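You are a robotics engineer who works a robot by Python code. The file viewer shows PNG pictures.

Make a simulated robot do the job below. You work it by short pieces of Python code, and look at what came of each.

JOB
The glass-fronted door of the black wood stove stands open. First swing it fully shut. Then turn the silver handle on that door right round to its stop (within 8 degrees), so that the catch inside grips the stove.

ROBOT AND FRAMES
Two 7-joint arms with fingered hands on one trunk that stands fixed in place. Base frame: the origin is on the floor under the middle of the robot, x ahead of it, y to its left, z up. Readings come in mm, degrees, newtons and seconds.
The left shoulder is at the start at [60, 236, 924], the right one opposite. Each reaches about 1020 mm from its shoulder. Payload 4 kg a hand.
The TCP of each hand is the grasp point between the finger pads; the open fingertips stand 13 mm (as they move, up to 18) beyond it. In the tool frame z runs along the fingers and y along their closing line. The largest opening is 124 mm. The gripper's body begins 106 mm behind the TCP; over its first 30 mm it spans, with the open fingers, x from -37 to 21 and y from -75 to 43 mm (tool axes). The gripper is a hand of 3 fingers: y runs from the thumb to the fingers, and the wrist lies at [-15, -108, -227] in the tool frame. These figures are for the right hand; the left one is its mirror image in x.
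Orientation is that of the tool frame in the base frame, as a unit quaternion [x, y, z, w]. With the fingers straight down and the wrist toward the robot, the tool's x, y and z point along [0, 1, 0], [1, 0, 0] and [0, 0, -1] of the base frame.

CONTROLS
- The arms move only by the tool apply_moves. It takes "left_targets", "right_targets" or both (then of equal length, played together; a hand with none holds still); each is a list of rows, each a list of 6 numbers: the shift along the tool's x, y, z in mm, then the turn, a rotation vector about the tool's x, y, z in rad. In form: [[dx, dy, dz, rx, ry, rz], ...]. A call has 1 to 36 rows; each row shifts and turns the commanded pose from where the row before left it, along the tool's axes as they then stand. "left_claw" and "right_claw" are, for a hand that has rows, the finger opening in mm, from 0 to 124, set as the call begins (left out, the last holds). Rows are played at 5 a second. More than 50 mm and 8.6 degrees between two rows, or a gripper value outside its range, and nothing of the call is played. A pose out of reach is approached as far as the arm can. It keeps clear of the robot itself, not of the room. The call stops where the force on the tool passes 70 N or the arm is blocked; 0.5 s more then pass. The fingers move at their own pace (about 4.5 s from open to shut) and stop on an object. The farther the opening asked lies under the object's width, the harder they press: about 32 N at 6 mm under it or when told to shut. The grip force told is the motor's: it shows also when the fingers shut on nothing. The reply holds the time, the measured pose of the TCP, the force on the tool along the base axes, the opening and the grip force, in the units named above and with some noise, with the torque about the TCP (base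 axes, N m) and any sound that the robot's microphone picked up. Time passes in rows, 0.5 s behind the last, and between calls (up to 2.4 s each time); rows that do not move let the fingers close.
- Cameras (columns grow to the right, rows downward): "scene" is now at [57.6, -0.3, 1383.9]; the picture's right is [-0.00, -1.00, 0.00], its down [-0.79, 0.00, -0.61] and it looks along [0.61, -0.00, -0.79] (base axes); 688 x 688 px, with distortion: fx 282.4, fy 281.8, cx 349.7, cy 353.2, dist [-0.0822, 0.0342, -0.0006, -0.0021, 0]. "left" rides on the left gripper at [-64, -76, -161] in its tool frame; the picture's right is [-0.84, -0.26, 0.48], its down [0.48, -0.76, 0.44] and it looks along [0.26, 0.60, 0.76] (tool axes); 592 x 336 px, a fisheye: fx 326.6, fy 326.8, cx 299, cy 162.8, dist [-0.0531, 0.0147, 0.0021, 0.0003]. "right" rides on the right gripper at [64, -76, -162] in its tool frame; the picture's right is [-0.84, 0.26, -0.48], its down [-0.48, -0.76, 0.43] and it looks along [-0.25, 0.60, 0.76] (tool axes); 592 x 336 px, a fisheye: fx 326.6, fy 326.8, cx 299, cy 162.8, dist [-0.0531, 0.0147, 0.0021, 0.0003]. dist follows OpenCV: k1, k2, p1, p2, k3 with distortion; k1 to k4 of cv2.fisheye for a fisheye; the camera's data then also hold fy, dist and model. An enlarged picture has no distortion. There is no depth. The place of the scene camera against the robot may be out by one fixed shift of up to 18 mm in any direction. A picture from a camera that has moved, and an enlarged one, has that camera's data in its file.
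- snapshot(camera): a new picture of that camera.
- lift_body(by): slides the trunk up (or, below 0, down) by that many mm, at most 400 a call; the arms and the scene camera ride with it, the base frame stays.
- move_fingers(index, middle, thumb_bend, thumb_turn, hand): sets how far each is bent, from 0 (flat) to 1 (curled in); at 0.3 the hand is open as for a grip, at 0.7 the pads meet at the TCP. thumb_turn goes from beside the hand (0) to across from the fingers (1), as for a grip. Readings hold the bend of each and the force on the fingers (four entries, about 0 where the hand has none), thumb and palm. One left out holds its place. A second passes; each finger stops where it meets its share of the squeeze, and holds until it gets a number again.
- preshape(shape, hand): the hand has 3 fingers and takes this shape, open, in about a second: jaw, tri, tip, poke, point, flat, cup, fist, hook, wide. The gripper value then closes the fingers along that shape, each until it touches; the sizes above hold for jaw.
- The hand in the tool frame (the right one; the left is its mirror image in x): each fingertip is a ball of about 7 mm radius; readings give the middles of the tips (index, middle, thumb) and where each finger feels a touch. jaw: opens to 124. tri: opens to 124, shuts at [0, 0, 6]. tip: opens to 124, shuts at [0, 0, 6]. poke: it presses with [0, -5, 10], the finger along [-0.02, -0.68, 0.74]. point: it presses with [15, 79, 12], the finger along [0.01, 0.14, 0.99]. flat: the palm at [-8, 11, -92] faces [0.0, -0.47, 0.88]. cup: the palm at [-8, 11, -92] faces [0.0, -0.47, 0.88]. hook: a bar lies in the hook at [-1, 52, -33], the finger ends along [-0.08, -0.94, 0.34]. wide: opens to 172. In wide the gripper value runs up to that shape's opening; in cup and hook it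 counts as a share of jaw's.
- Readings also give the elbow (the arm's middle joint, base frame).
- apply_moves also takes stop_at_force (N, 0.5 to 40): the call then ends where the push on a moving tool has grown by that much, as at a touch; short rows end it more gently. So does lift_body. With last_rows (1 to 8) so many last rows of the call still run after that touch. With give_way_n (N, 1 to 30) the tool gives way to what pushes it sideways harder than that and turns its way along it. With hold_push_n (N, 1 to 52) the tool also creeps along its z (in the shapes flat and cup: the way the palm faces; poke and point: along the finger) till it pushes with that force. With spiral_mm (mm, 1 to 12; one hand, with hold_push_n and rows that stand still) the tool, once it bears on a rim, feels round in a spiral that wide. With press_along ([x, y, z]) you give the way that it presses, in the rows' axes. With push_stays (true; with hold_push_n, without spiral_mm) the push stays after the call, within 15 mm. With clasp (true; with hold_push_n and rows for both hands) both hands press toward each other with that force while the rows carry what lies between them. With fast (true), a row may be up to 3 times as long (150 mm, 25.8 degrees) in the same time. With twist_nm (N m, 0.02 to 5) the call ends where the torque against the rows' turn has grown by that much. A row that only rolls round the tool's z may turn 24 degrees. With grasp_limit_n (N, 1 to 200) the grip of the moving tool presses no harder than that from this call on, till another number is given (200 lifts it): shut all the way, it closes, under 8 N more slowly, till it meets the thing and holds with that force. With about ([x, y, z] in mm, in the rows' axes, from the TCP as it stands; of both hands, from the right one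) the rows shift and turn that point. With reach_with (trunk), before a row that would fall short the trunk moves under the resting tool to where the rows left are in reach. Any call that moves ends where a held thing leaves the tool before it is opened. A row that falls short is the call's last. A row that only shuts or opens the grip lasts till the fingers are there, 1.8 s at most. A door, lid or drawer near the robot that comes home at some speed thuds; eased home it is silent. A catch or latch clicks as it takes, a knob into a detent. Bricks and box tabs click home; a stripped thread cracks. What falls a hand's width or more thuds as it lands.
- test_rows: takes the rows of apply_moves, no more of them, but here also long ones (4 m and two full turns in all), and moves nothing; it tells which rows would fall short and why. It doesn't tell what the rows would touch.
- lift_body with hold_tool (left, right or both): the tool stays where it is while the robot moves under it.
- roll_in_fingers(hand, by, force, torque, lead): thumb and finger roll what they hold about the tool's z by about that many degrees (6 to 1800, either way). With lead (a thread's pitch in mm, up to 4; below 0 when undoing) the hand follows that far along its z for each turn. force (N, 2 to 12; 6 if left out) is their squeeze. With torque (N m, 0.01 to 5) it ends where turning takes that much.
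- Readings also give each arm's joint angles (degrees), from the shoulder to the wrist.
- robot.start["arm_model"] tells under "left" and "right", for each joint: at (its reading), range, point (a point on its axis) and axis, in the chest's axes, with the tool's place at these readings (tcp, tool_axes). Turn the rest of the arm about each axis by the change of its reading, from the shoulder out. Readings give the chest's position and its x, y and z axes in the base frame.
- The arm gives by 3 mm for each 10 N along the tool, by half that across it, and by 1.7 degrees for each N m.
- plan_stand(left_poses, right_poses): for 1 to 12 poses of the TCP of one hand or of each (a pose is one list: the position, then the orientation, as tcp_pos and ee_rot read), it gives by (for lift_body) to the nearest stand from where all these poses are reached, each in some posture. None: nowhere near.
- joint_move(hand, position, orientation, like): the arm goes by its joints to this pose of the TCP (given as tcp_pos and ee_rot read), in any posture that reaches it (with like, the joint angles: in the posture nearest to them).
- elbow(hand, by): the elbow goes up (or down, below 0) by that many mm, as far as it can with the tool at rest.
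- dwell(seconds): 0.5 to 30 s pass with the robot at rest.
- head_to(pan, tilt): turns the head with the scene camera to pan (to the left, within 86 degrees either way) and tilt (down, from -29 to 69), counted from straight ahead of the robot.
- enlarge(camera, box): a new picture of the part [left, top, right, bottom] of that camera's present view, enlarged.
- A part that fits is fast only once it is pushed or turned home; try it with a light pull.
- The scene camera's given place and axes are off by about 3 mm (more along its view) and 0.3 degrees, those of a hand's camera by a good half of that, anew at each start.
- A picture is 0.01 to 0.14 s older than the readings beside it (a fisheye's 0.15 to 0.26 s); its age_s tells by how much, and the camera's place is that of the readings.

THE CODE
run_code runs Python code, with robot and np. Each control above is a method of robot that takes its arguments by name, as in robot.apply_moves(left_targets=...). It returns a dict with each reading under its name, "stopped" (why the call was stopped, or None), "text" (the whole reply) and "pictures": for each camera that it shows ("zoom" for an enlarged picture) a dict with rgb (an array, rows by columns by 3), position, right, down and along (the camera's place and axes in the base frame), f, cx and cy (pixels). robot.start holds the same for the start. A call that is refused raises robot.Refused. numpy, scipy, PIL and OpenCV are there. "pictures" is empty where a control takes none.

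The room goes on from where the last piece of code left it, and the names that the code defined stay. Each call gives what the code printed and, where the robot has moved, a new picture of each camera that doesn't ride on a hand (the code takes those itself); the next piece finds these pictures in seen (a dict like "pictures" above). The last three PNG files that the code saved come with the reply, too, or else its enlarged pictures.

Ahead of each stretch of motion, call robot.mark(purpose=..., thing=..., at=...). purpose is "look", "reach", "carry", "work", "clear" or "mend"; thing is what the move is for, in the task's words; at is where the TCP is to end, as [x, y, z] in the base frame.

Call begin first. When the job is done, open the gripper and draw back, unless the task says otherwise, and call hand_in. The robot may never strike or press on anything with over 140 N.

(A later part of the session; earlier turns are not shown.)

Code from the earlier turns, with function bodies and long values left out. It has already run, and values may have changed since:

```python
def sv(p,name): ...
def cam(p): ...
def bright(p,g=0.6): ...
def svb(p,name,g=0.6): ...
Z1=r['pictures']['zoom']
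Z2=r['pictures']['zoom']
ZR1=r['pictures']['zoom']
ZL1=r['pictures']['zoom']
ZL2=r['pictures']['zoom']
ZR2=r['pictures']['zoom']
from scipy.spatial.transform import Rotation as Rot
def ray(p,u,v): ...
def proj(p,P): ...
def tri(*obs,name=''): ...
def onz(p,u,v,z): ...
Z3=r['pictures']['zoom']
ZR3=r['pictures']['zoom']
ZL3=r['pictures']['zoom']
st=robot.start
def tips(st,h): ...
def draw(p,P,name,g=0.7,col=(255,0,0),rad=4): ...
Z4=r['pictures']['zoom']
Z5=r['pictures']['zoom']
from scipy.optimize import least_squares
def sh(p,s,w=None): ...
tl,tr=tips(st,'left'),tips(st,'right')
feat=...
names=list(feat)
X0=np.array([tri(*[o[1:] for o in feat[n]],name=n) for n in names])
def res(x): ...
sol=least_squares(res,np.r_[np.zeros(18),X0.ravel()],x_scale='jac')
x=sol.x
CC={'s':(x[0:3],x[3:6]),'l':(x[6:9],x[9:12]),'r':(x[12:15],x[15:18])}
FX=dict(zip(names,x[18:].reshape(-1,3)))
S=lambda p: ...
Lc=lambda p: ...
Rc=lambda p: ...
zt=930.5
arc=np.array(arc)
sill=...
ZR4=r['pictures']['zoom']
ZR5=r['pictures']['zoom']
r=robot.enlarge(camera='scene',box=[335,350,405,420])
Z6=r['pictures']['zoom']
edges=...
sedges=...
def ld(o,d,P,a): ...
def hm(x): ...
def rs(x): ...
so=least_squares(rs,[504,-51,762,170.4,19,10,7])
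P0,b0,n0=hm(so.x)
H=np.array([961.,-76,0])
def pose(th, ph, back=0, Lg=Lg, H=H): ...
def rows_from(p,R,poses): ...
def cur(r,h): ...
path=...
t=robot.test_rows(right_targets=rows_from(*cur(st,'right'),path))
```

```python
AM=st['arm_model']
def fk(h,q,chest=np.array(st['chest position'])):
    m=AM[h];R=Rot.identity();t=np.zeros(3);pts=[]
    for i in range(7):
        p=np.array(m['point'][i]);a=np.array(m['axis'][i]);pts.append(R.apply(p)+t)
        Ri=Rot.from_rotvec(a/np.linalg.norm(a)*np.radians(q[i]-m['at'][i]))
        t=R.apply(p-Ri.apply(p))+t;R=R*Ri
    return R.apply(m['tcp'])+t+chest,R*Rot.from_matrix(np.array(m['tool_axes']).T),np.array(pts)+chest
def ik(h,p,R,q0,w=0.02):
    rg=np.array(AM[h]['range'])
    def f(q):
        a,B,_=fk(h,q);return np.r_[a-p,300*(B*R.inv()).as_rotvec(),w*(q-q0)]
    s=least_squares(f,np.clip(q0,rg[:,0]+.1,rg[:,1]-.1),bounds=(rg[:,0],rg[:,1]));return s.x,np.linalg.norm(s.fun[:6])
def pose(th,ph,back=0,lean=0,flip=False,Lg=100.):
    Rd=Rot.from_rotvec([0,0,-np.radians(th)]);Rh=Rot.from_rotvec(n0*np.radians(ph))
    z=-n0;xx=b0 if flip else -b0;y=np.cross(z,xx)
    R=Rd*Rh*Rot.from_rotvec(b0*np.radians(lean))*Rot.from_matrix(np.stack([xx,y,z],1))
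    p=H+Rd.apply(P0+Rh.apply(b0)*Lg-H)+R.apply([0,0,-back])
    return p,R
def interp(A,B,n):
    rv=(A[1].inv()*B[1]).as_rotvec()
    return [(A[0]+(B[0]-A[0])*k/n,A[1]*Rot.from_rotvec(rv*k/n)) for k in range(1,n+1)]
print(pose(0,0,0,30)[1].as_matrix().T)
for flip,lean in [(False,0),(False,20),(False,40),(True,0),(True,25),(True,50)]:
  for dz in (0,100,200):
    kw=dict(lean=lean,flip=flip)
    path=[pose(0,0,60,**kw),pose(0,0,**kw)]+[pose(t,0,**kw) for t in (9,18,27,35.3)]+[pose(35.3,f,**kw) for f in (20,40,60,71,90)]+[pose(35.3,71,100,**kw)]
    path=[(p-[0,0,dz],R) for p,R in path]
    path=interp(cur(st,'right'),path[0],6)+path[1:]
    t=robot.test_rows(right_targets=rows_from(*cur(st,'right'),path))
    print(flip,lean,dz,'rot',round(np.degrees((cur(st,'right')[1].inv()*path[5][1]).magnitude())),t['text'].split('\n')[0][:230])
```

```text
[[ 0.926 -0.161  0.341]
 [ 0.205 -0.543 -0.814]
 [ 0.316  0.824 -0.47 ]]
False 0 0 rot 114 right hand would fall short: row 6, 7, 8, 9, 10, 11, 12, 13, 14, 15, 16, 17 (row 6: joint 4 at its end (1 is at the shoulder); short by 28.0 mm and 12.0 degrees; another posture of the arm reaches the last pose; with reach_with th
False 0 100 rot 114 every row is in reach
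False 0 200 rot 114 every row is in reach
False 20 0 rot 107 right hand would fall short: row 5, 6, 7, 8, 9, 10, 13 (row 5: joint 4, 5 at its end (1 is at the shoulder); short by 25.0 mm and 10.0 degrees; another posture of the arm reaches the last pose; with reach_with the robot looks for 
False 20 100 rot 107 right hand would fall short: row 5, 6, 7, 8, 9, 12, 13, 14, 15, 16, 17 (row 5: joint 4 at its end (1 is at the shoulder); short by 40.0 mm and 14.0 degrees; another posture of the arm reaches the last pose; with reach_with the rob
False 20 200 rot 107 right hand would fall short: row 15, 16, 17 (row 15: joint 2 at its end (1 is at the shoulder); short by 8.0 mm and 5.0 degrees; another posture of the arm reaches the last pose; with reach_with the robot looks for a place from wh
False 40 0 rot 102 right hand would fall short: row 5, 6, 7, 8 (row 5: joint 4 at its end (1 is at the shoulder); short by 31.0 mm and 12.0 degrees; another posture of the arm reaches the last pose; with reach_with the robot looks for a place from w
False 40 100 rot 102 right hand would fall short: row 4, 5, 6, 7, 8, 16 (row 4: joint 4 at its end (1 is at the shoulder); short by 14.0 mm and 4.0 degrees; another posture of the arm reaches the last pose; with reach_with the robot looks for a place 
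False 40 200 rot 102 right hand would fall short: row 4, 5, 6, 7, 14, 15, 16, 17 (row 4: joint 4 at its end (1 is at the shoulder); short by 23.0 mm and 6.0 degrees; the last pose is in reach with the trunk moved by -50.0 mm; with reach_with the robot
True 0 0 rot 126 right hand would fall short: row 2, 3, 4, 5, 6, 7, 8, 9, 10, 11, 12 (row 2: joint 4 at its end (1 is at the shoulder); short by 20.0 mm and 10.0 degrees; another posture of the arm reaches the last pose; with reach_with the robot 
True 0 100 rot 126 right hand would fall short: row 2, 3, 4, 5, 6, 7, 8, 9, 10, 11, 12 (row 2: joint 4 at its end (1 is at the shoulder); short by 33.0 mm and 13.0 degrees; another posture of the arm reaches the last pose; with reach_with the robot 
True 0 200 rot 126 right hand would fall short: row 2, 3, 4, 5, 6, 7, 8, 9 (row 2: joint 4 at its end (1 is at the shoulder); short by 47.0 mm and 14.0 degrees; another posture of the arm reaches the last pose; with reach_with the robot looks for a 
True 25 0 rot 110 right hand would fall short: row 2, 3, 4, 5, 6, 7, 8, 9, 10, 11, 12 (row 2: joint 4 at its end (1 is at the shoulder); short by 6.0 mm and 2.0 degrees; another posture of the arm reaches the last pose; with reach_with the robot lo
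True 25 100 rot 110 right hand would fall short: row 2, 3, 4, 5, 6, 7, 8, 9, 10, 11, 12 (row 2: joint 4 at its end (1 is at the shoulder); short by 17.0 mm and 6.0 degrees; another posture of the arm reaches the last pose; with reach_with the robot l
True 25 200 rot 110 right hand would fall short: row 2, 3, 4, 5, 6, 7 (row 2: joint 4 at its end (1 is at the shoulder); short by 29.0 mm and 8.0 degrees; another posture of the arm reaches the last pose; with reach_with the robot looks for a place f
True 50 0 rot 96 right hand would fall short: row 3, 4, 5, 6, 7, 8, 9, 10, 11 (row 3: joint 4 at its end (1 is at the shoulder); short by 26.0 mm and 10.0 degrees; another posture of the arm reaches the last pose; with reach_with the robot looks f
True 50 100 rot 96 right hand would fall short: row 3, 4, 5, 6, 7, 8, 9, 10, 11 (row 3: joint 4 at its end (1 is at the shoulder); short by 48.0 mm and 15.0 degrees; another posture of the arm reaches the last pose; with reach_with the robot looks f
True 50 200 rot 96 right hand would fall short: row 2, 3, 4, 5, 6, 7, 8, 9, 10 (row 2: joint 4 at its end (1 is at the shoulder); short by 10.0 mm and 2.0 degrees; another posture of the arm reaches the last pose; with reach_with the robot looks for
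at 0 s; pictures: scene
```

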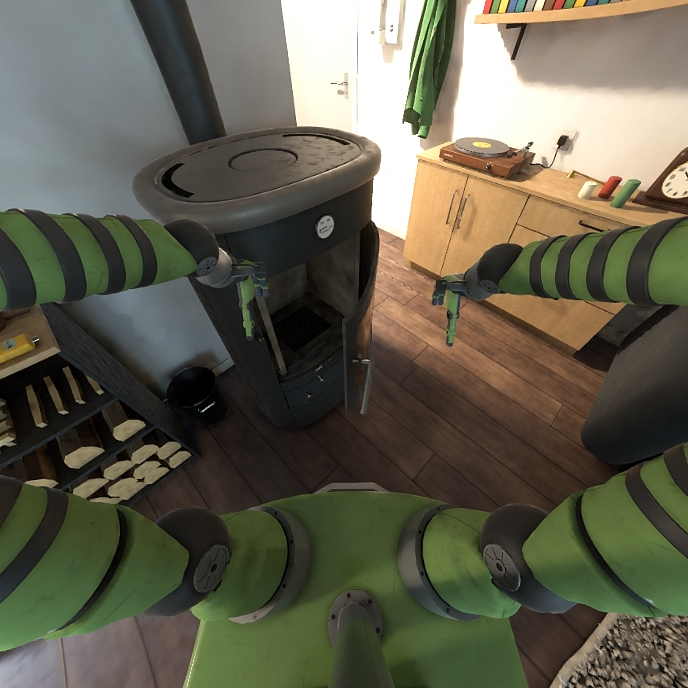

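```python
r=robot.enlarge(camera='scene',box=[120,90,400,370]); Z7=r['pictures']['zoom']
sl=np.array([[626.3,275.3],[633,241.6],[649.8,202.1],[678.2,158.1],[722.5,106.5],[784.3,48.4],[847,-1],[886,-30],[930,-51]])
pts=np.concatenate([np.c_[sl,np.full(len(sl),z)] for z in (935,1000,1050,1100)])
draw(S(Z7),pts,'z7.png',0.6,rad=2)
r=robot.enlarge(camera='left',box=[0,0,220,220]); ZL4=r['pictures']['zoom']; draw(Lc(ZL4),pts,'zl4.png',0.6,rad=2)
```

```text
at 0 s; pictures: z7.png, zl4.png
```

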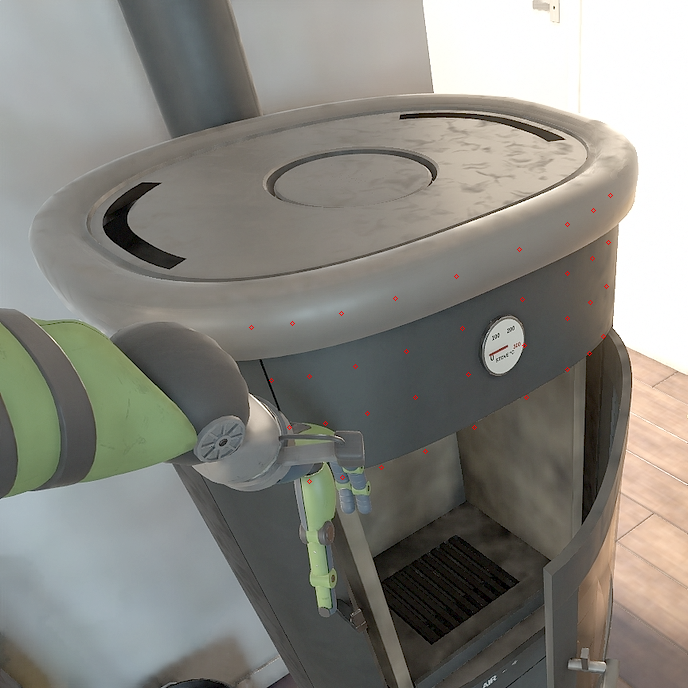

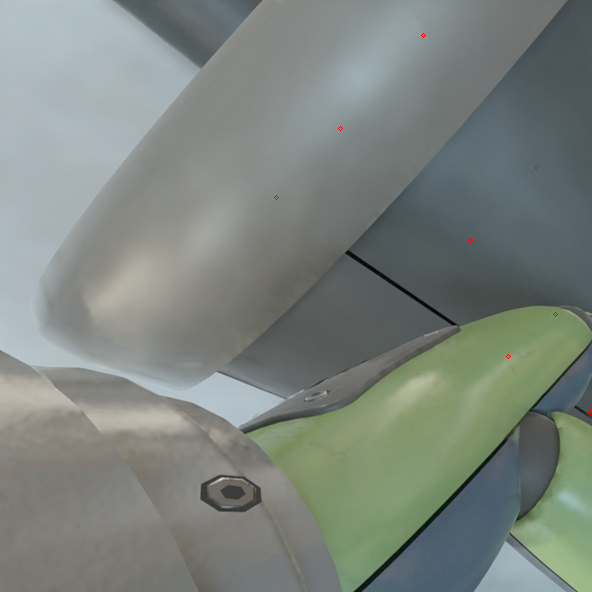

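```python
LG=105.
def ease(s): return s*s*(3-2*s)
def bez(A,B,c1,c2,n,rot_end=0.9):
    rv=(A[1].inv()*B[1]).as_rotvec();out=[]
    for k in range(1,n+1):
        s=0.5*ease(k/n)+0.5*k/n
        p=(1-s)**3*A[0]+3*s*(1-s)**2*c1+3*s*s*(1-s)*c2+s**3*B[0]
        u=min(1,k/n/rot_end);u=0.5*ease(u)+0.5*u
        out.append((p,A[1]*Rot.from_rotvec(rv*u)))
    return out
def approach(A,n=20):
    B=pose(0,0,55,Lg=LG)
    return bez(A,B,A[0]+[-10,10,-80],B[0]+B[1].apply([0,0,-70]),n,1.0)
A=cur(st,'right')
for dz in (100,130,160,190):
  for off in ([0,0,0],[-15,0,15],[15,15,-15]):
    path=[A]+approach(A,10)+[(p+off,R) for p,R in [pose(0,0,Lg=LG)]+[pose(t,0,Lg=LG) for t in (5,10,15,20,25,30,36)]+[pose(36,f,Lg=LG) for f in (15,30,45,60,71,85,100)]+[pose(36,71,120,Lg=LG)]]
    path=[(p-[0,0,dz],R) for p,R in path]
    t=robot.test_rows(right_targets=rows_from(*A,path))
    print(dz,off,t['text'].split('\n')[0][:200])
AL=cur(st,'left')
for dz in (130,160):
    print(robot.test_rows(left_targets=rows_from(*AL,[(AL[0]-[0,0,dz],AL[1]),(np.array([480,270,1000.-dz]),AL[1]),(np.array([450,325,1060.-dz]),AL[1])]))['text'])
```

```text
100 [0, 0, 0] every row is in reach
100 [-15, 0, 15] every row is in reach
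100 [15, 15, -15] every row is in reach
130 [0, 0, 0] every row is in reach
130 [-15, 0, 15] every row is in reach
130 [15, 15, -15] every row is in reach
160 [0, 0, 0] every row is in reach
160 [-15, 0, 15] every row is in reach
160 [15, 15, -15] every row is in reach
190 [0, 0, 0] every row is in reach
190 [-15, 0, 15] every row is in reach
190 [15, 15, -15] right hand would fall short: row 25, 26 (row 25: joint 2 at its end (1 is at the shoulder); short by 22.0 mm and 12.0 degrees; another posture of the arm reaches the last pose; with reach_with the rob
every row is in reach
left fingertips at the last pose, as now bent (base frame): [[519.0, 318.0, 925.0], [519.0, 335.0, 925.0], [381.0, 326.0, 928.0]]
every row is in reach
left fingertips at the last pose, as now bent (base frame): [[519.0, 318.0, 895.0], [519.0, 335.0, 895.0], [381.0, 326.0, 898.0]]
at 0 s; pictures: scene
```

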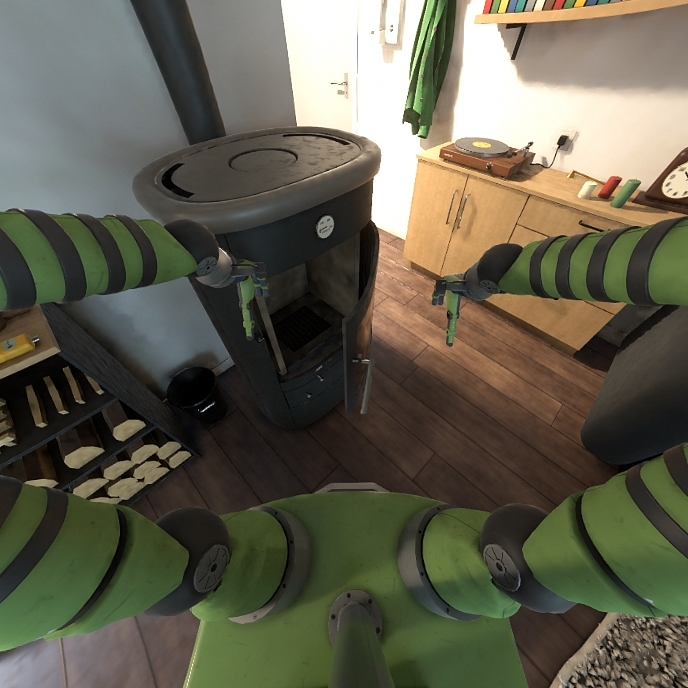

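```python
def show(r,hs=('right',)):
    print('t',r['clock'],'stopped',r['stopped'])
    for h in hs:
        for k in ('tcp_pos','ee_rot','ft_force','torque','grip_width','gripper_force','finger forces','fingertips','joint angles','elbow'): print(' ',h,k,r.get(h+'_'+k))
    for k in r:
        if k not in st: print(' ',k,r[k])
G=pose(0,0,Lg=LG)
robot.mark(purpose='reach',thing='silver handle on the stove door',at=G[0].round().tolist())
r=robot.lift_body(by=130,hold_tool='both');print(r['text'])
A=cur(r,'right');pa=approach(A,20)
for p,R in pa[::2]+[pa[-1]]:
    print(p.round(),(p+R.apply([[0,90,12],[0,-77,12],[64,-76,-162],[-15,-108,-227]])).round().tolist())
rr=rows_from(*A,pa);print(np.max([np.degrees(np.linalg.norm(x[3:])) for x in rr]),np.max([np.linalg.norm(x[:3]) for x in rr]))
path=pa+[G]+[pose(t,0,Lg=LG) for t in (5,10,15,20,25,30,36)]+[pose(36,f,Lg=LG) for f in (15,30,45,60,71,85,100)]
print(robot.test_rows(right_targets=rows_from(*A,path))['text'])
last=r
```

```text
clock: 2.6
left_tcp_pos: [510.5, 214.7, 944.0]
left_ee_rot: [0.707, 0.707, -0.001, -0.001]
left_ft_force: [-0.4, -0.1, 0.9]
left_torque: [0.03, 0.01, -0.01]
left_grip_width: 123.5
left_gripper_force: 0.1
left_shape: jaw
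left_bend: [0.3, 0.3, 0.3, 0.98]
left_finger forces: [0.0, 0.1, 0.0, 0.0, 0.0, 0.0]
left_fingertips: [[-7.7, 68.9, 5.6], [9.2, 68.8, 5.2], [0.1, -69.0, 2.3]]
left_joint angles: [-10.3, 8.5, -2.9, 136.0, -93.0, 20.1, 87.2]
left_elbow: [156.3, 352.2, 1423.2]
right_tcp_pos: [531.8, -220.1, 893.3]
right_ee_rot: [0.707, 0.708, -0.001, -0.001]
right_ft_force: [-0.6, -0.2, 0.2]
right_torque: [0.01, 0.01, -0.02]
right_grip_width: 123.7
right_gripper_force: 0.1
right_shape: jaw
right_bend: [0.3, 0.3, 0.3, 0.98]
right_finger forces: [0.1, 0.0, 0.0, 0.1, 0.0, 0.0]
right_fingertips: [[8.3, 69.4, 5.5], [-9.1, 68.8, 5.2], [-0.6, -68.8, 2.0]]
right_joint angles: [-9.8, 16.6, -7.0, 134.8, 62.0, -18.5, -69.2]
right_elbow: [211.5, -338.9, 1407.5]
trunk travel left (down, up): [-417.0, 173.0]
chest position: [1.8, 1.1, 1053.5]
chest axes: [[1.0, 0.0, -0.0016], [0.0, 1.0, 0.0], [0.0016, 0.0, 1.0]]
head pan, tilt: [-0.2, 52.1]
[ 531. -219.  886.] [[620.0, -221.0, 872.0], [453.0, -216.0, 877.0], [461.0, -160.0, 1053.0], [428.0, -241.0, 1115.0]]
[ 525. -216.  868.] [[613.0, -223.0, 847.0], [448.0, -206.0, 864.0], [470.0, -170.0, 1044.0], [435.0, -255.0, 1100.0]]
[ 512. -209.  844.] [[597.0, -222.0, 815.0], [437.0, -191.0, 848.0], [477.0, -184.0, 1029.0], [436.0, -272.0, 1076.0]]
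[ 493. -199.  818.] [[573.0, -216.0, 778.0], [421.0, -173.0, 833.0], [476.0, -202.0, 1007.0], [429.0, -291.0, 1043.0]]
[ 469. -185.  791.] [[541.0, -204.0, 740.0], [403.0, -154.0, 818.0], [469.0, -220.0, 978.0], [413.0, -308.0, 1004.0]]
[ 444. -167.  767.] [[508.0, -186.0, 705.0], [385.0, -134.0, 806.0], [456.0, -237.0, 944.0], [391.0, -320.0, 960.0]]
[ 421. -148.  748.] [[476.0, -163.0, 677.0], [372.0, -115.0, 798.0], [440.0, -249.0, 907.0], [365.0, -325.0, 917.0]]
[ 406. -128.  734.] [[452.0, -137.0, 657.0], [365.0, -99.0, 794.0], [424.0, -256.0, 873.0], [342.0, -324.0, 879.0]]
[ 398. -109.  727.] [[437.0, -111.0, 645.0], [365.0, -86.0, 794.0], [412.0, -257.0, 845.0], [323.0, -317.0, 848.0]]
[396. -94. 724.] [[430.0, -90.0, 640.0], [370.0, -75.0, 795.0], [405.0, -255.0, 824.0], [311.0, -308.0, 827.0]]
[397. -88. 724.] [[429.0, -82.0, 639.0], [373.0, -72.0, 796.0], [403.0, -254.0, 817.0], [308.0, -303.0, 820.0]]
7.131658221117032 19.738828845062514
every row is in reach
right fingertips at the last pose, as now bent (base frame): [[685.0, 138.0, 712.0], [691.0, 132.0, 697.0], [603.0, 219.0, 636.0]]
at 3 s; pictures: scene
```

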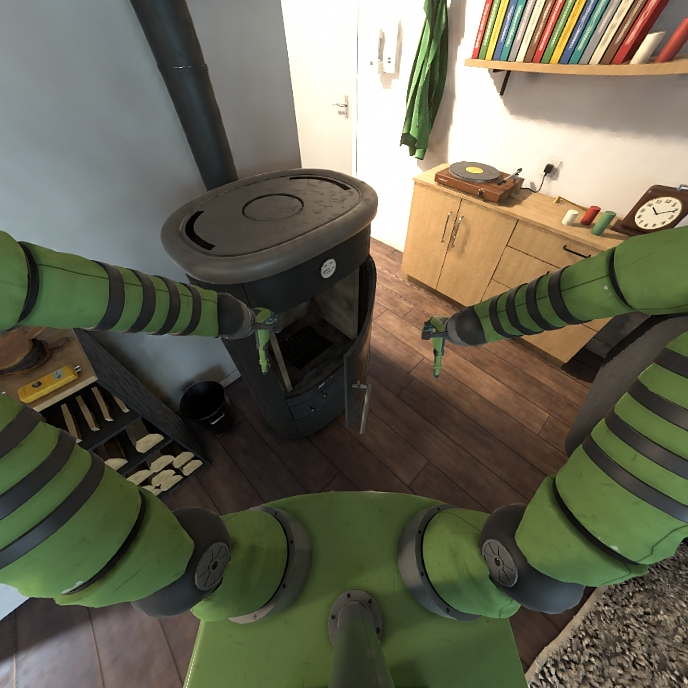

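```python
AL=cur(last,'left');BL=(np.array([455,325,1040.]),AL[1])
pl=bez(AL,BL,AL[0]+[-30,20,15],BL[0]+[5,-35,-35],20)
lr=rows_from(*AL,pl)
t=robot.test_rows(right_targets=rr,left_targets=lr);print(t['text'])
if t['text'].startswith('every'):
    robot.mark(purpose='reach',thing='silver handle on the stove door',at=pa[-1][0].round().tolist())
    r=robot.apply_moves(right_targets=rr,left_targets=lr,right_claw=56);show(r,('right','left'));last=r
    R1=robot.snapshot(camera='right')['pictures']['right']
    bar=np.array([P0+b0*s for s in (-10,0,35,70,105,140)])
    draw(R1,bar,'r1.png')
    L1=robot.snapshot(camera='left')['pictures']['left'];svb(L1,'l1.png')
    print(proj(R1,bar))
```

```text
every row is in reach
left fingertips at the last pose, as now bent (base frame): [[523.0, 317.0, 1035.0], [523.0, 334.0, 1035.0], [385.0, 325.0, 1038.0]]
right fingertips at the last pose, as now bent (base frame): [[429.0, -89.0, 662.0], [413.0, -86.0, 657.0], [374.0, -83.0, 789.0]]
t 7.7 stopped None
  right tcp_pos [397.5, -88.0, 723.5]
  right ee_rot [0.705, 0.062, 0.181, -0.683]
  right ft_force [-0.4, 0.9, -0.2]
  right torque [0.02, 0.03, 0.01]
  right grip_width 55.6
  right gripper_force 0.0
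  right finger forces [0.0, 0.0, 0.0, 0.0, 0.0, 0.0]
  right fingertips [[8.6, 35.0, 5.2], [-9.5, 35.2, 5.2], [0.0, -36.8, 6.6]]
  right joint angles [79.7, 79.4, 44.0, 138.5, 40.2, -15.9, -13.0]
  right elbow [157.9, -610.3, 965.7]
  left tcp_pos [455.5, 324.0, 1038.5]
  left ee_rot [0.707, 0.707, -0.001, -0.001]
  left ft_force [0.5, 0.9, 0.1]
  left torque [-0.02, -0.02, -0.04]
  left grip_width 123.5
  left gripper_force 0.2
  left finger forces [0.1, 0.1, 0.1, 0.1, 0.0, 0.1]
  left fingertips [[-7.7, 68.9, 5.6], [9.2, 68.8, 5.2], [0.1, -69.0, 2.3]]
  left joint angles [-12.0, -13.2, -14.6, 134.2, -43.6, 25.2, 24.3]
  left elbow [12.1, 391.2, 1417.7]
  left joints allow a turn about the tool's z of [190.0, -160.0]
  right joints allow a turn about the tool's z of [210.0, -240.0]
[[113.835 181.072]
 [125.369 188.202]
 [167.792 213.006]
 [211.865 236.578]
 [255.296 257.794]
 [296.064 275.998]]
at 8 s; pictures: scene, r1.png, l1.png
```

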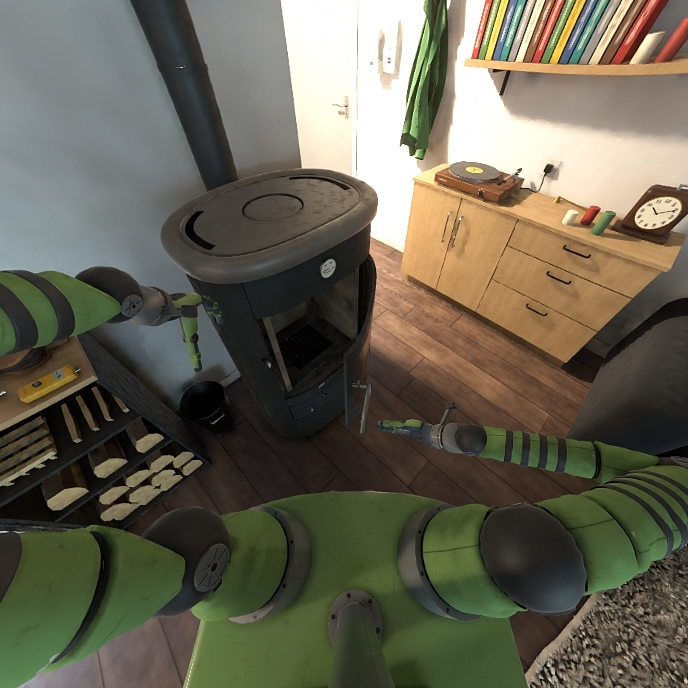

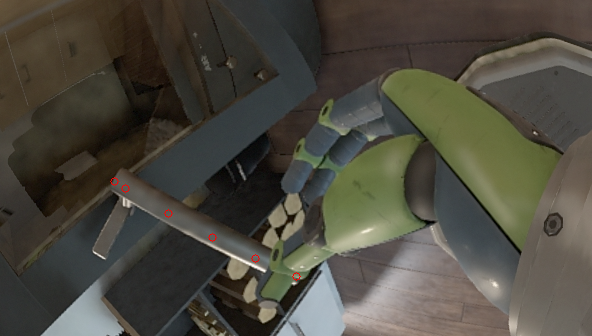

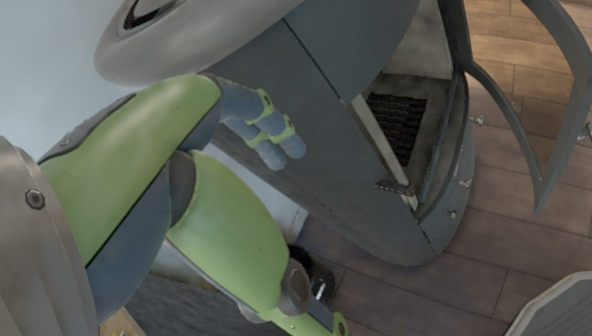

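```python
r=robot.enlarge(camera='right',box=[80,125,290,335]); ZR6=r['pictures']['zoom']
sha=np.array([P0-n0*s for s in (0,15,30,45)])
draw(ZR6,np.r_[bar,sha],'zr6.png',0.8,rad=2)
r=robot.enlarge(camera='left',box=[350,145,440,235]); ZL5=r['pictures']['zoom'];draw(ZL5,FX['keep'],'zl5.png',0.55)
```

```text
at 8 s; pictures: zr6.png, zl5.png
```

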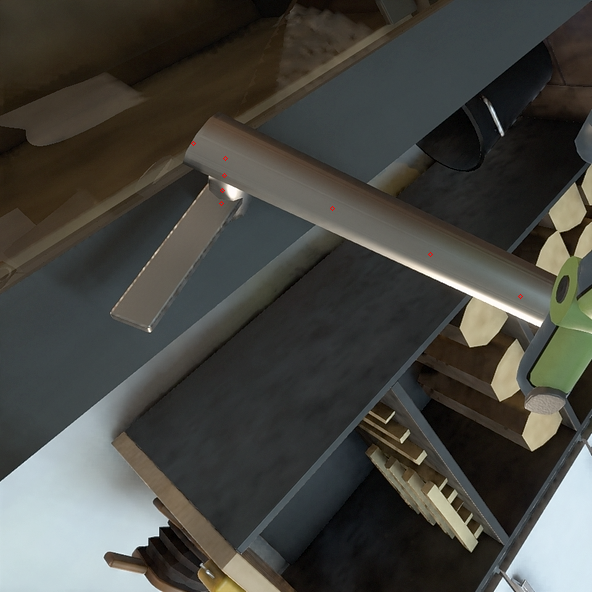

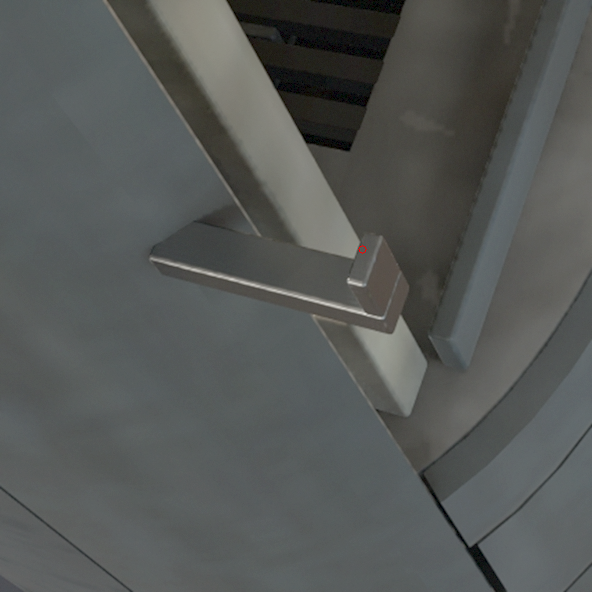

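```python
edges+= [(ZR6,222,115),(ZR6,556,277),(ZR6,186,164),(ZR6,540,327)]*2
sedges+=[(ZR6,208,186),(ZR6,246,195)]*2
so=least_squares(rs,so.x);print(so.x,np.round(so.fun,1))
P0,b0,n0=hm(so.x)
tri((S(Z2),228,292),(Lc(ZL2),281,309),(ZL5,366,259),name='keeper top')
tri((S(Z2),334,557),(Lc(ZL2),507,422),(ZL5,440,502),name='sill left out')
tri((S(Z1),295,274),(Rc(ZR1),179,149),(Lc(ZL1),494,272),(ZR6,131,322),name='tab')
G=pose(0,0,-1,Lg=LG)
A=cur(last,'right');print(A[1].inv().apply(G[0]-A[0]))
rv=(A[1].inv()*G[1]).as_rotvec()
path=[(A[0]+(G[0]-A[0])*s,A[1]*Rot.from_rotvec(rv*s)) for s in (0.15,0.4,0.65,0.85,0.96,1)]
robot.mark(purpose='reach',thing='silver handle on the stove door',at=G[0].round().tolist())
r=robot.apply_moves(right_targets=rows_from(*A,path),right_claw=42);show(r);last=r
R2=robot.snapshot(camera='right')['pictures']['right']
bar=np.array([P0+b0*s for s in (-10,0,35,70,105,140)]);draw(R2,bar,'r2.png')
r=robot.enlarge(camera='scene',box=[330,360,440,470]);Z8=r['pictures']['zoom'];draw(S(Z8),np.r_[bar,tips(last,'right')],'z8.png')
```

```text
[503.829 -50.94  757.907 169.992  19.938   9.049   6.372] [-0.2  0.  -0.5 -0.1  1.1  0.7 -0.6 -0.2  1.   0.8 -0.3  0.4 -0.8 -1.1  0.5  1.1  0.3  0.2 -0.9 -0.5  0.3  0.2 -0.9 -0.5  0.2  1.6 -0.4 -1.   0.4  1.   0.
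 -0.1 -1.   0.1 -1.   0.1]
keeper top [579.9 257.2 773.2] res [0.6, 1.0, 1.6]
sill left out [624.5 276.3 456.2] res [1.7, 1.3, 2.7]
tab [492.4 -18.1 804.6] res [0.7, 0.6, 1.2, 1.4]
[-0.678  1.145 55.978]
t 9.3 stopped None
  right tcp_pos [407.5, -35.2, 723.3]
  right ee_rot [0.705, 0.061, 0.185, -0.682]
  right ft_force [0.2, -0.2, 0.0]
  right torque [0.0, 0.0, 0.0]
  right grip_width 41.5
  right gripper_force 0.0
  right finger forces [0.0, 0.1, 0.0, 0.0, 0.1, 0.0]
  right fingertips [[9.1, 28.1, 5.2], [-9.5, 27.6, 4.9], [-0.3, -29.6, 7.3]]
  right joint angles [77.0, 89.5, 46.6, 138.5, 35.4, -26.8, -9.2]
  right elbow [176.7, -584.7, 901.3]
  right joints allow a turn about the tool's z of [30.0, -70.0]
at 9 s; pictures: scene, r2.png, z8.png
```

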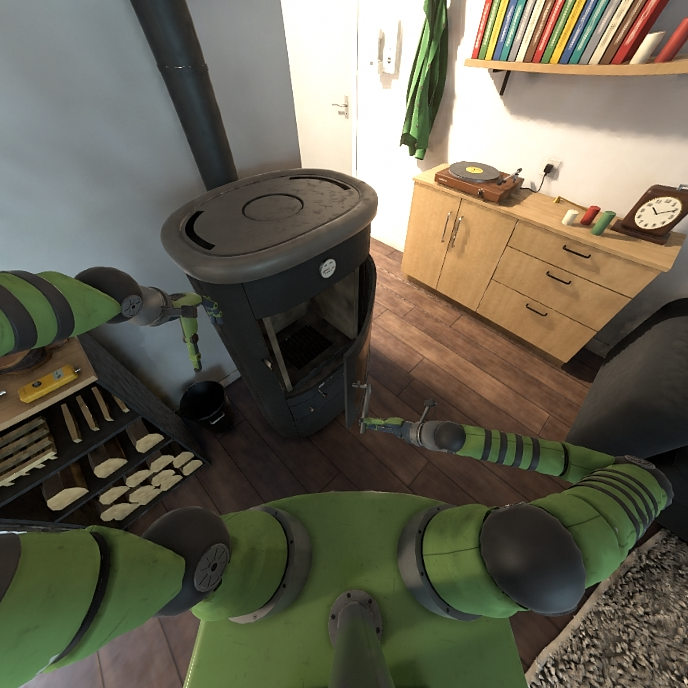

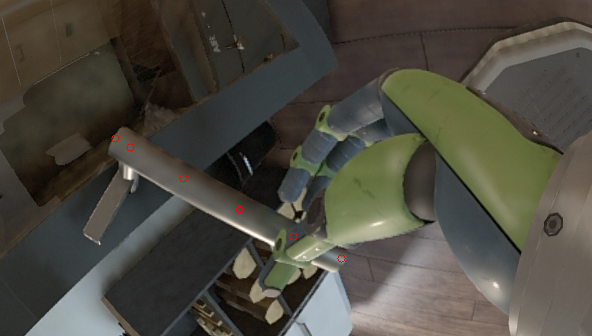

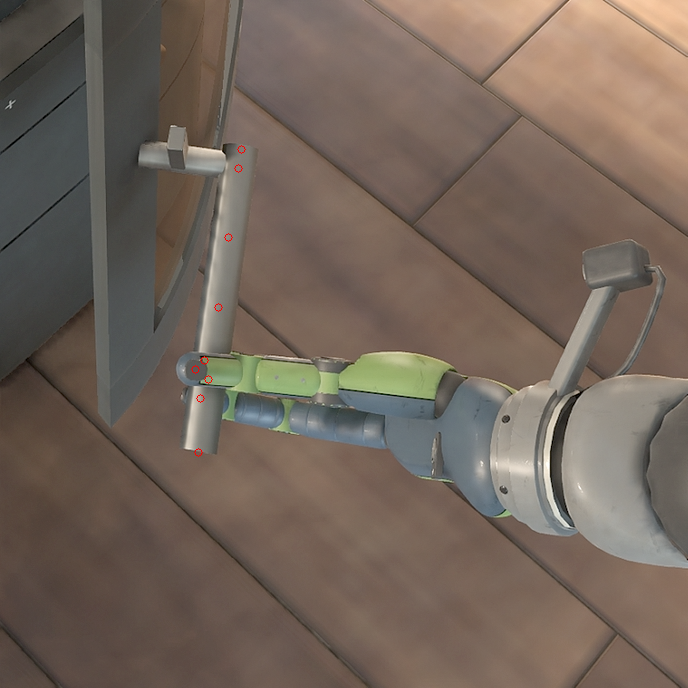

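```python
A=cur(last,'right')
path=[pose(t,0,-1,Lg=LG) for t in np.linspace(2,36,16)]+[pose(36,f,-1,Lg=LG) for f in np.linspace(8,96,12)]
t=robot.test_rows(right_targets=rows_from(*G,path));print(t['text'])
if t['text'].startswith('every'):
    r=robot.apply_moves(right_targets=[[0]*6],right_claw=0);show(r);last=r
    R3=robot.snapshot(camera='right')['pictures']['right'];draw(R3,bar,'r3.png')
    r=robot.enlarge(camera='right',box=[220,160,380,320]); ZR7=r['pictures']['zoom'];draw(ZR7,np.r_[bar,tips(last,'right')],'zr7.png')
```

```text
every row is in reach
right fingertips at the last pose, as now bent (base frame): [[657.0, 168.0, 686.0], [662.0, 162.0, 671.0], [625.0, 203.0, 654.0]]
t 11.8 stopped None
  right tcp_pos [407.7, -35.4, 723.0]
  right ee_rot [0.706, 0.061, 0.181, -0.682]
  right ft_force [-1.1, 0.3, 0.4]
  right torque [-0.03, 0.15, 0.07]
  right grip_width 15.1
  right gripper_force 32.1
  right finger forces [23.0, 11.7, 0.0, 0.0, 32.5, 0.1]
  right fingertips [[14.7, 10.6, 5.1], [-9.3, 11.6, 5.1], [0.5, -19.3, 8.2]]
  right joint angles [76.6, 89.2, 46.6, 138.5, 35.9, -26.8, -9.1]
  right elbow [182.4, -585.8, 904.9]
  left_mean force [0.02, 0.09, 0.05]
  right_mean force [-0.31, -0.02, 0.5]
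  right_touch [[14.1, 7.6, 3.5], [-8.6, 8.0, 5.0], [0.6, -10.2, -2.7]]
  right joints allow a turn about the tool's z of [30.0, -70.0]
at 12 s; pictures: scene, r3.png, zr7.png
```

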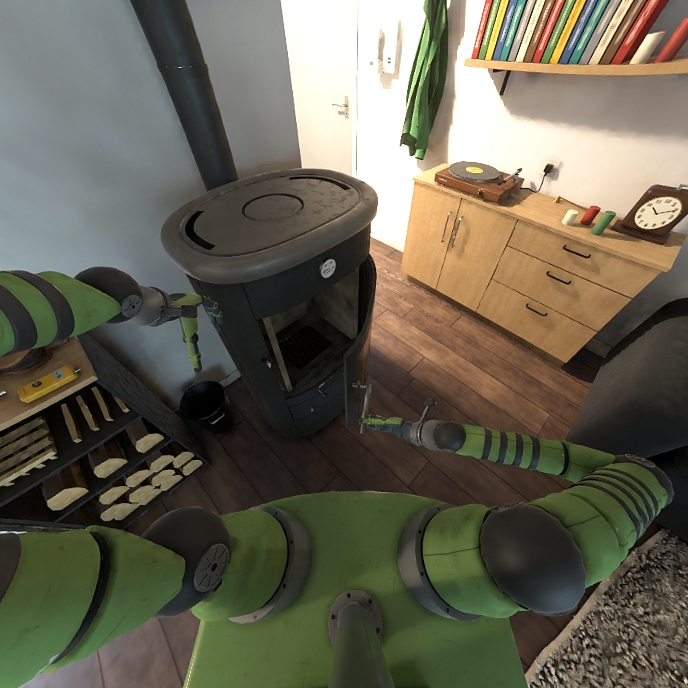

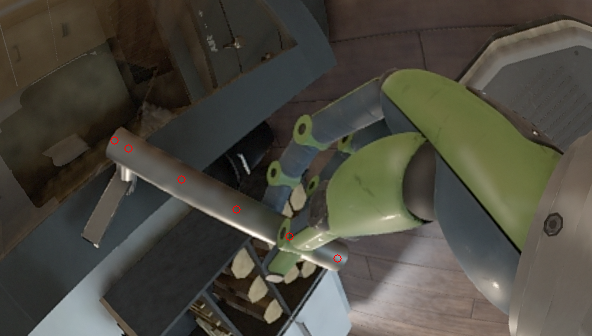

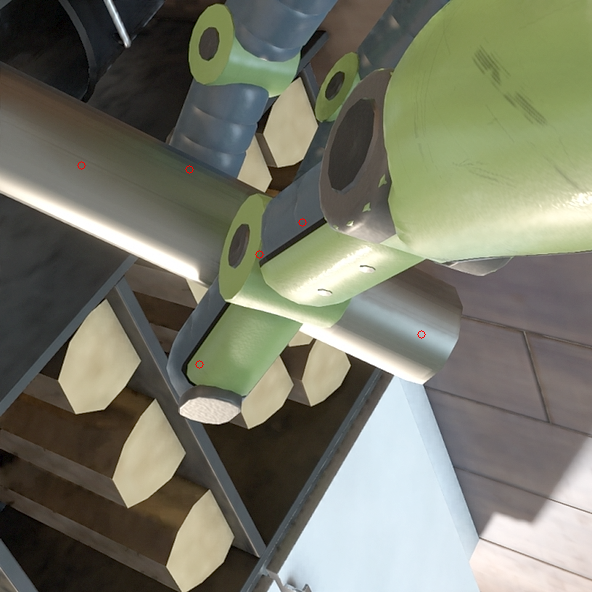

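```python
H=np.array([971.,-75,0])
def arcp(A,C,axis,angs):
    out=[]
    for a in angs:
        Rd=Rot.from_rotvec(np.array(axis,float)*np.radians(a));out.append((C+Rd.apply(A[0]-C),Rd*A[1]))
    return out
Agrip=cur(last,'right')
N=20
angs=[30.5*(0.8*ease(k/N)+0.2*k/N) for k in range(1,N+1)]
path=arcp(Agrip,H,[0,0,-1],angs)
robot.mark(purpose='work',thing='glass-fronted stove door',at=path[-1][0].round().tolist())
r=robot.apply_moves(right_targets=rows_from(*Agrip,path));show(r);last=r;print(path[-1][0],path[-1][1].as_quat())
Rd=Rot.from_rotvec([0,0,-np.radians(30.5)])
dp=np.r_[bar,[FX['dto'],FX['dti'],FX['dbo'],[492.4,-18.1,804.6]]]
dpr=H+Rd.apply(dp-H)
R4=robot.snapshot(camera='right')['pictures']['right'];draw(R4,dpr,'r4.png')
ZL6=robot.enlarge(camera='left',box=[310,70,510,270])['pictures']['zoom'];draw(ZL6,dpr,'zl6.png',0.55)
Z9=robot.enlarge(camera='scene',box=[225,295,340,410])['pictures']['zoom'];draw(S(Z9),dpr,'z9.png',0.55)
```

```text
t 16.4 stopped None
  right tcp_pos [505.0, 247.3, 726.5]
  right ee_rot [0.695, -0.127, 0.358, -0.611]
  right ft_force [-1.3, 1.3, -6.5]
  right torque [-0.19, 0.01, -0.07]
  right grip_width 15.1
  right gripper_force 32.2
  right finger forces [22.4, 12.7, 0.0, 0.1, 30.5, 0.0]
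  right fingertips [[9.4, 13.0, 6.0], [-9.7, 14.1, 5.9], [-0.2, -17.1, 7.5]]
  right joint angles [17.8, 112.1, 51.5, 113.7, 3.2, -75.8, 59.7]
  right elbow [412.1, -252.7, 861.7]
  right_touch [[9.6, 10.2, 3.9], [-8.4, 10.3, 3.4], [2.1, -7.6, -2.9]]
  right joints allow a turn about the tool's z of [250.0, -330.0]
[505.743 245.017 723.   ] [ 0.697 -0.127  0.354 -0.61 ]
at 16 s; pictures: scene, r4.png, zl6.png, z9.png
```

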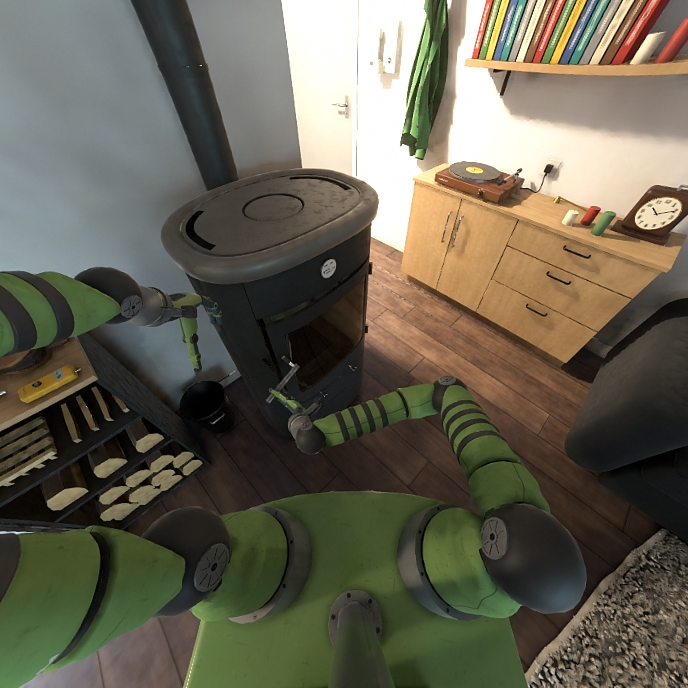

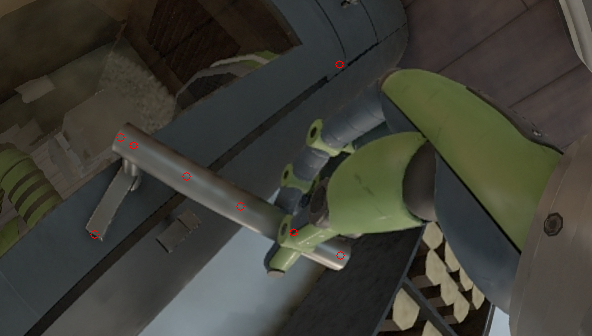

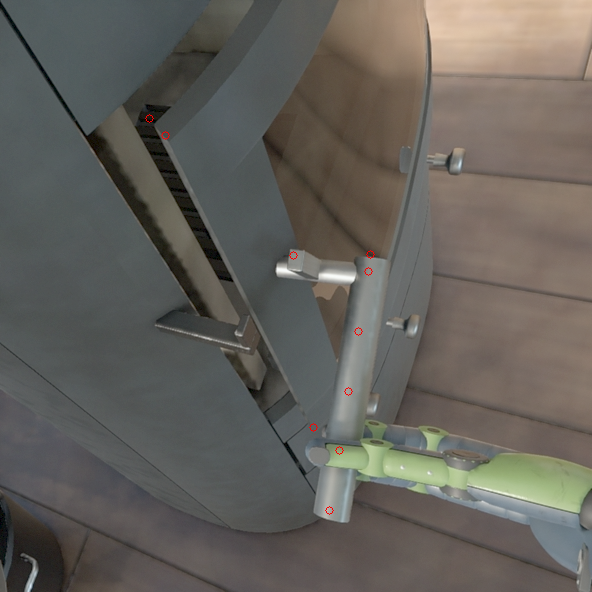

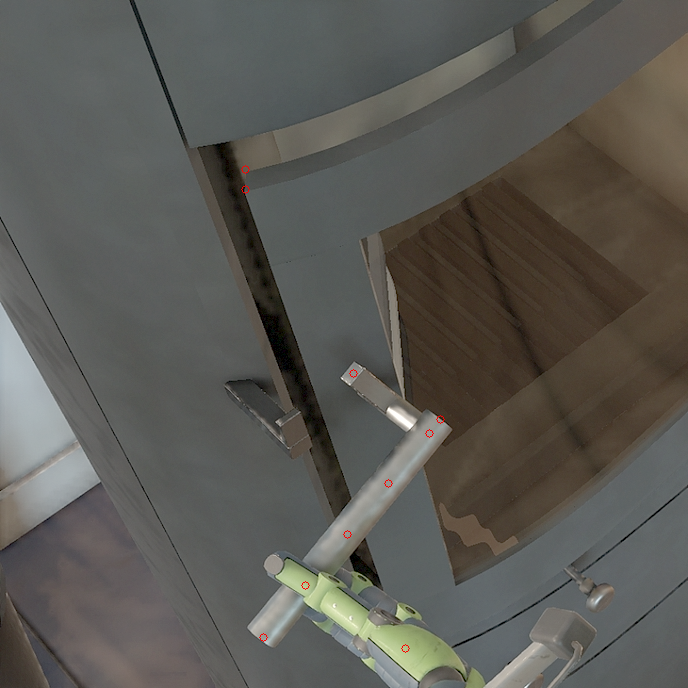

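```python
A=cur(last,'right')
top=tri((S(Z9),190,148),(ZL6,88,135),name='header corner')
dc=tri((S(Z9),245,190),(ZL6,166,138),name='door corner')
an=lambda P:np.degrees(np.arctan2(P[1]-H[1],P[0]-H[0]))
print('left to go',an(dc)-an(top),np.linalg.norm((top-H)[:2]),np.linalg.norm((dc-H)[:2]))
tp=[pose(35,f,-1,Lg=LG) for f in np.linspace(0,96,13)]+[pose(35,70,-1,Lg=LG),pose(35,70,120,Lg=LG)]
t=robot.test_rows(right_targets=rows_from(*A,tp));print(t['text'])
angs=list(np.cumsum([0.4,0.5,0.5,0.5,0.45,0.4,0.35,0.3,0.25]+[0.17]*12))
path=arcp(A,H,[0,0,-1],angs)
path=[(p-[0,0,2*min(1,(i+1)/6)],R) for i,(p,R) in enumerate(path)]
robot.mark(purpose='work',thing='glass-fronted stove door',at=path[13][0].round().tolist())
r=robot.apply_moves(right_targets=rows_from(*A,path),stop_at_force=12);show(r);last=r
print('door angle',an(Agrip[0])-an(cur(r,'right')[0]))
R5=robot.snapshot(camera='right')['pictures']['right'];svb(R5,'r5.png')
ZL7=robot.enlarge(camera='left',box=[310,90,490,270])['pictures']['zoom'];svb(ZL7,'zl7.png',0.55)
Z10=robot.enlarge(camera='scene',box=[225,295,340,410])['pictures']['zoom'];svb(Z10,'z10.png',0.55)
```

```text
header corner [624.4 276.7 935.1] res [1.2, 1.2]
door corner [603.  247.7 929.2] res [0.5, 0.5]
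left to go 4.1773447265476875 493.811491026149 489.41166796508423
every row is in reach
right fingertips at the last pose, as now bent (base frame): [[531.0, 122.0, 661.0], [531.0, 121.0, 643.0], [511.0, 145.0, 652.0]]
t 20.2 stopped stopped in row 17 (right hand): the force on the tool changed by as much as was asked; the commanded pose now lies on the row's line, as far along as the tool got
  right tcp_pos [529.9, 280.7, 725.0]
  right ee_rot [0.688, -0.155, 0.382, -0.597]
  right ft_force [-1.3, -2.6, 0.7]
  right torque [-0.18, -0.07, -0.1]
  right grip_width 14.5
  right gripper_force 32.3
  right finger forces [21.8, 11.6, 0.0, 0.1, 34.8, 0.0]
  right fingertips [[8.0, 12.8, 4.8], [-9.3, 12.4, 4.7], [-0.2, -17.1, 7.5]]
  right joint angles [2.9, 104.9, 47.6, 105.1, 11.1, -75.5, 75.5]
  right elbow [438.3, -184.7, 938.4]
  right_touch [[8.5, 9.6, 3.9], [-9.1, 9.9, 3.4], [1.8, -7.5, -4.2]]
  right joints allow a turn about the tool's z of [100.0, -180.0]
  stopped in row 17 (right hand) the force on the tool changed by as much as was asked; the commanded pose now lies on the row's line, as far along as the tool got
door angle 34.86118674806298
at 20 s; pictures: scene, r5.png, zl7.png, z10.png
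```

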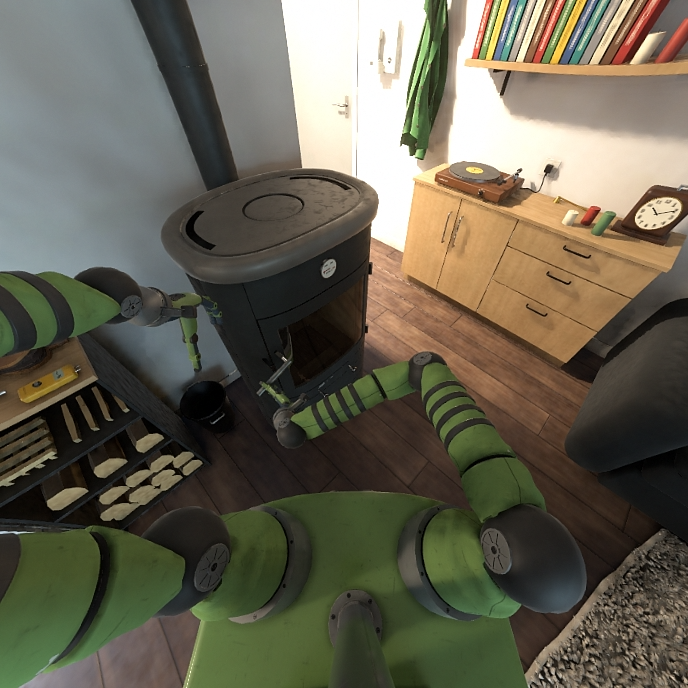

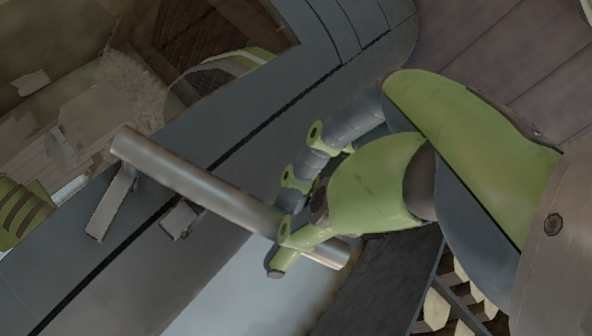

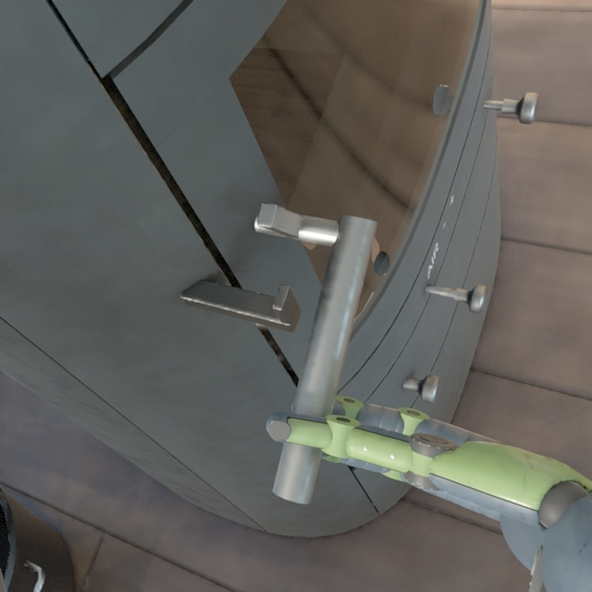

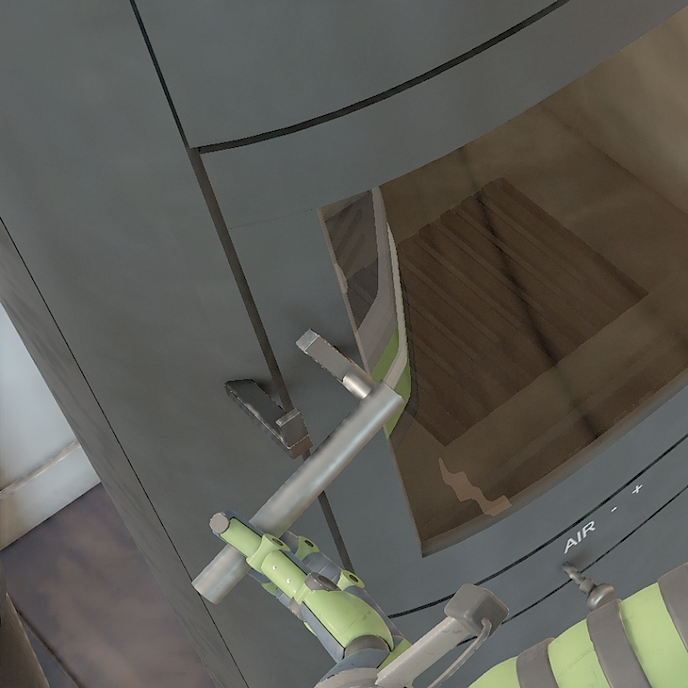

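```python
edges=[(Lc(ZL7),341,217),(Lc(ZL7),273,491),(Lc(ZL7),377,223),(Lc(ZL7),309,502),(S(Z10),380,384),(S(Z10),192,584),(S(Z10),403,401),(S(Z10),216,603),(R5,126,126),(R5,275,211),(R5,110,149),(R5,268,238)]
sedges=[(Lc(ZL7),305,217),(Lc(ZL7),336,222),(Lc(ZL7),301,242),(Lc(ZL7),331,247),(S(Z10),343,386),(S(Z10),359,398),(S(Z10),373,385)]
TH=34.8;Rd=Rot.from_rotvec([0,0,-np.radians(TH)]);Pm=H+Rd.apply(P0-H);print('model',Pm,170-TH)
s2=least_squares(rs,[*Pm,170-TH,20,9,6.4]);print(s2.x,np.round(s2.fun,1))
P1,b1,n1=hm(s2.x)
tb=tri((S(Z10),307,340),(Lc(ZL7),267,213),(R5,94,236),name='tab tip')
kp=tri((S(Z10),287,418),(Lc(ZL7),281,297),name='lip top')
h1=np.array([n1[1],-n1[0],0])
for nm,X in (('tab',tb),('lip',kp),('tcp',cur(last,'right')[0])): print(nm,(X-P1)@h1,(X-P1)@n1,X[2]-P1[2])
A=cur(last,'right');print('pivot in tool',A[1].inv().apply(P1-A[0]),A[1].inv().apply(Pm-A[0]),'axis in tool',A[1].inv().apply(n1))
ZR8=robot.enlarge(camera='right',box=[70,110,230,270])['pictures']['zoom']
draw(ZR8,np.array([P1+b1*s for s in (-10,0,35,70)]+[P1-n1*s for s in (15,30,45)]),'zr8.png',0.6,rad=2)
```

```text
model [601.114 211.377 757.907] 135.2
[599.504 211.866 757.689 135.223  19.265   8.267   6.279] [ 0.1  0.8  0.9  0.8  0.1  0.  -0.9 -0.  -0.3 -0.4 -0.6 -0.5  0.3  0.6  0.8  0.3  0.  -1.1 -0.8]
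tab tip [609.9 244.8 804.1] res [0.3, 0.7, 0.4]
lip top [582.  258.5 770.7] res [0.2, 0.2]
tab 15.765152673633317 -30.713115420452304 46.38014344919736
lip 45.24814578478102 -20.7955319104403 13.025961113103449
tcp 97.89203599193304 0.16225734183583207 -32.689417345228776
pivot in tool [103.165   2.618   1.236] [104.629   2.921   2.039] axis in tool [ 0.01  -0.001 -1.   ]
at 20 s; pictures: zr8.png
```

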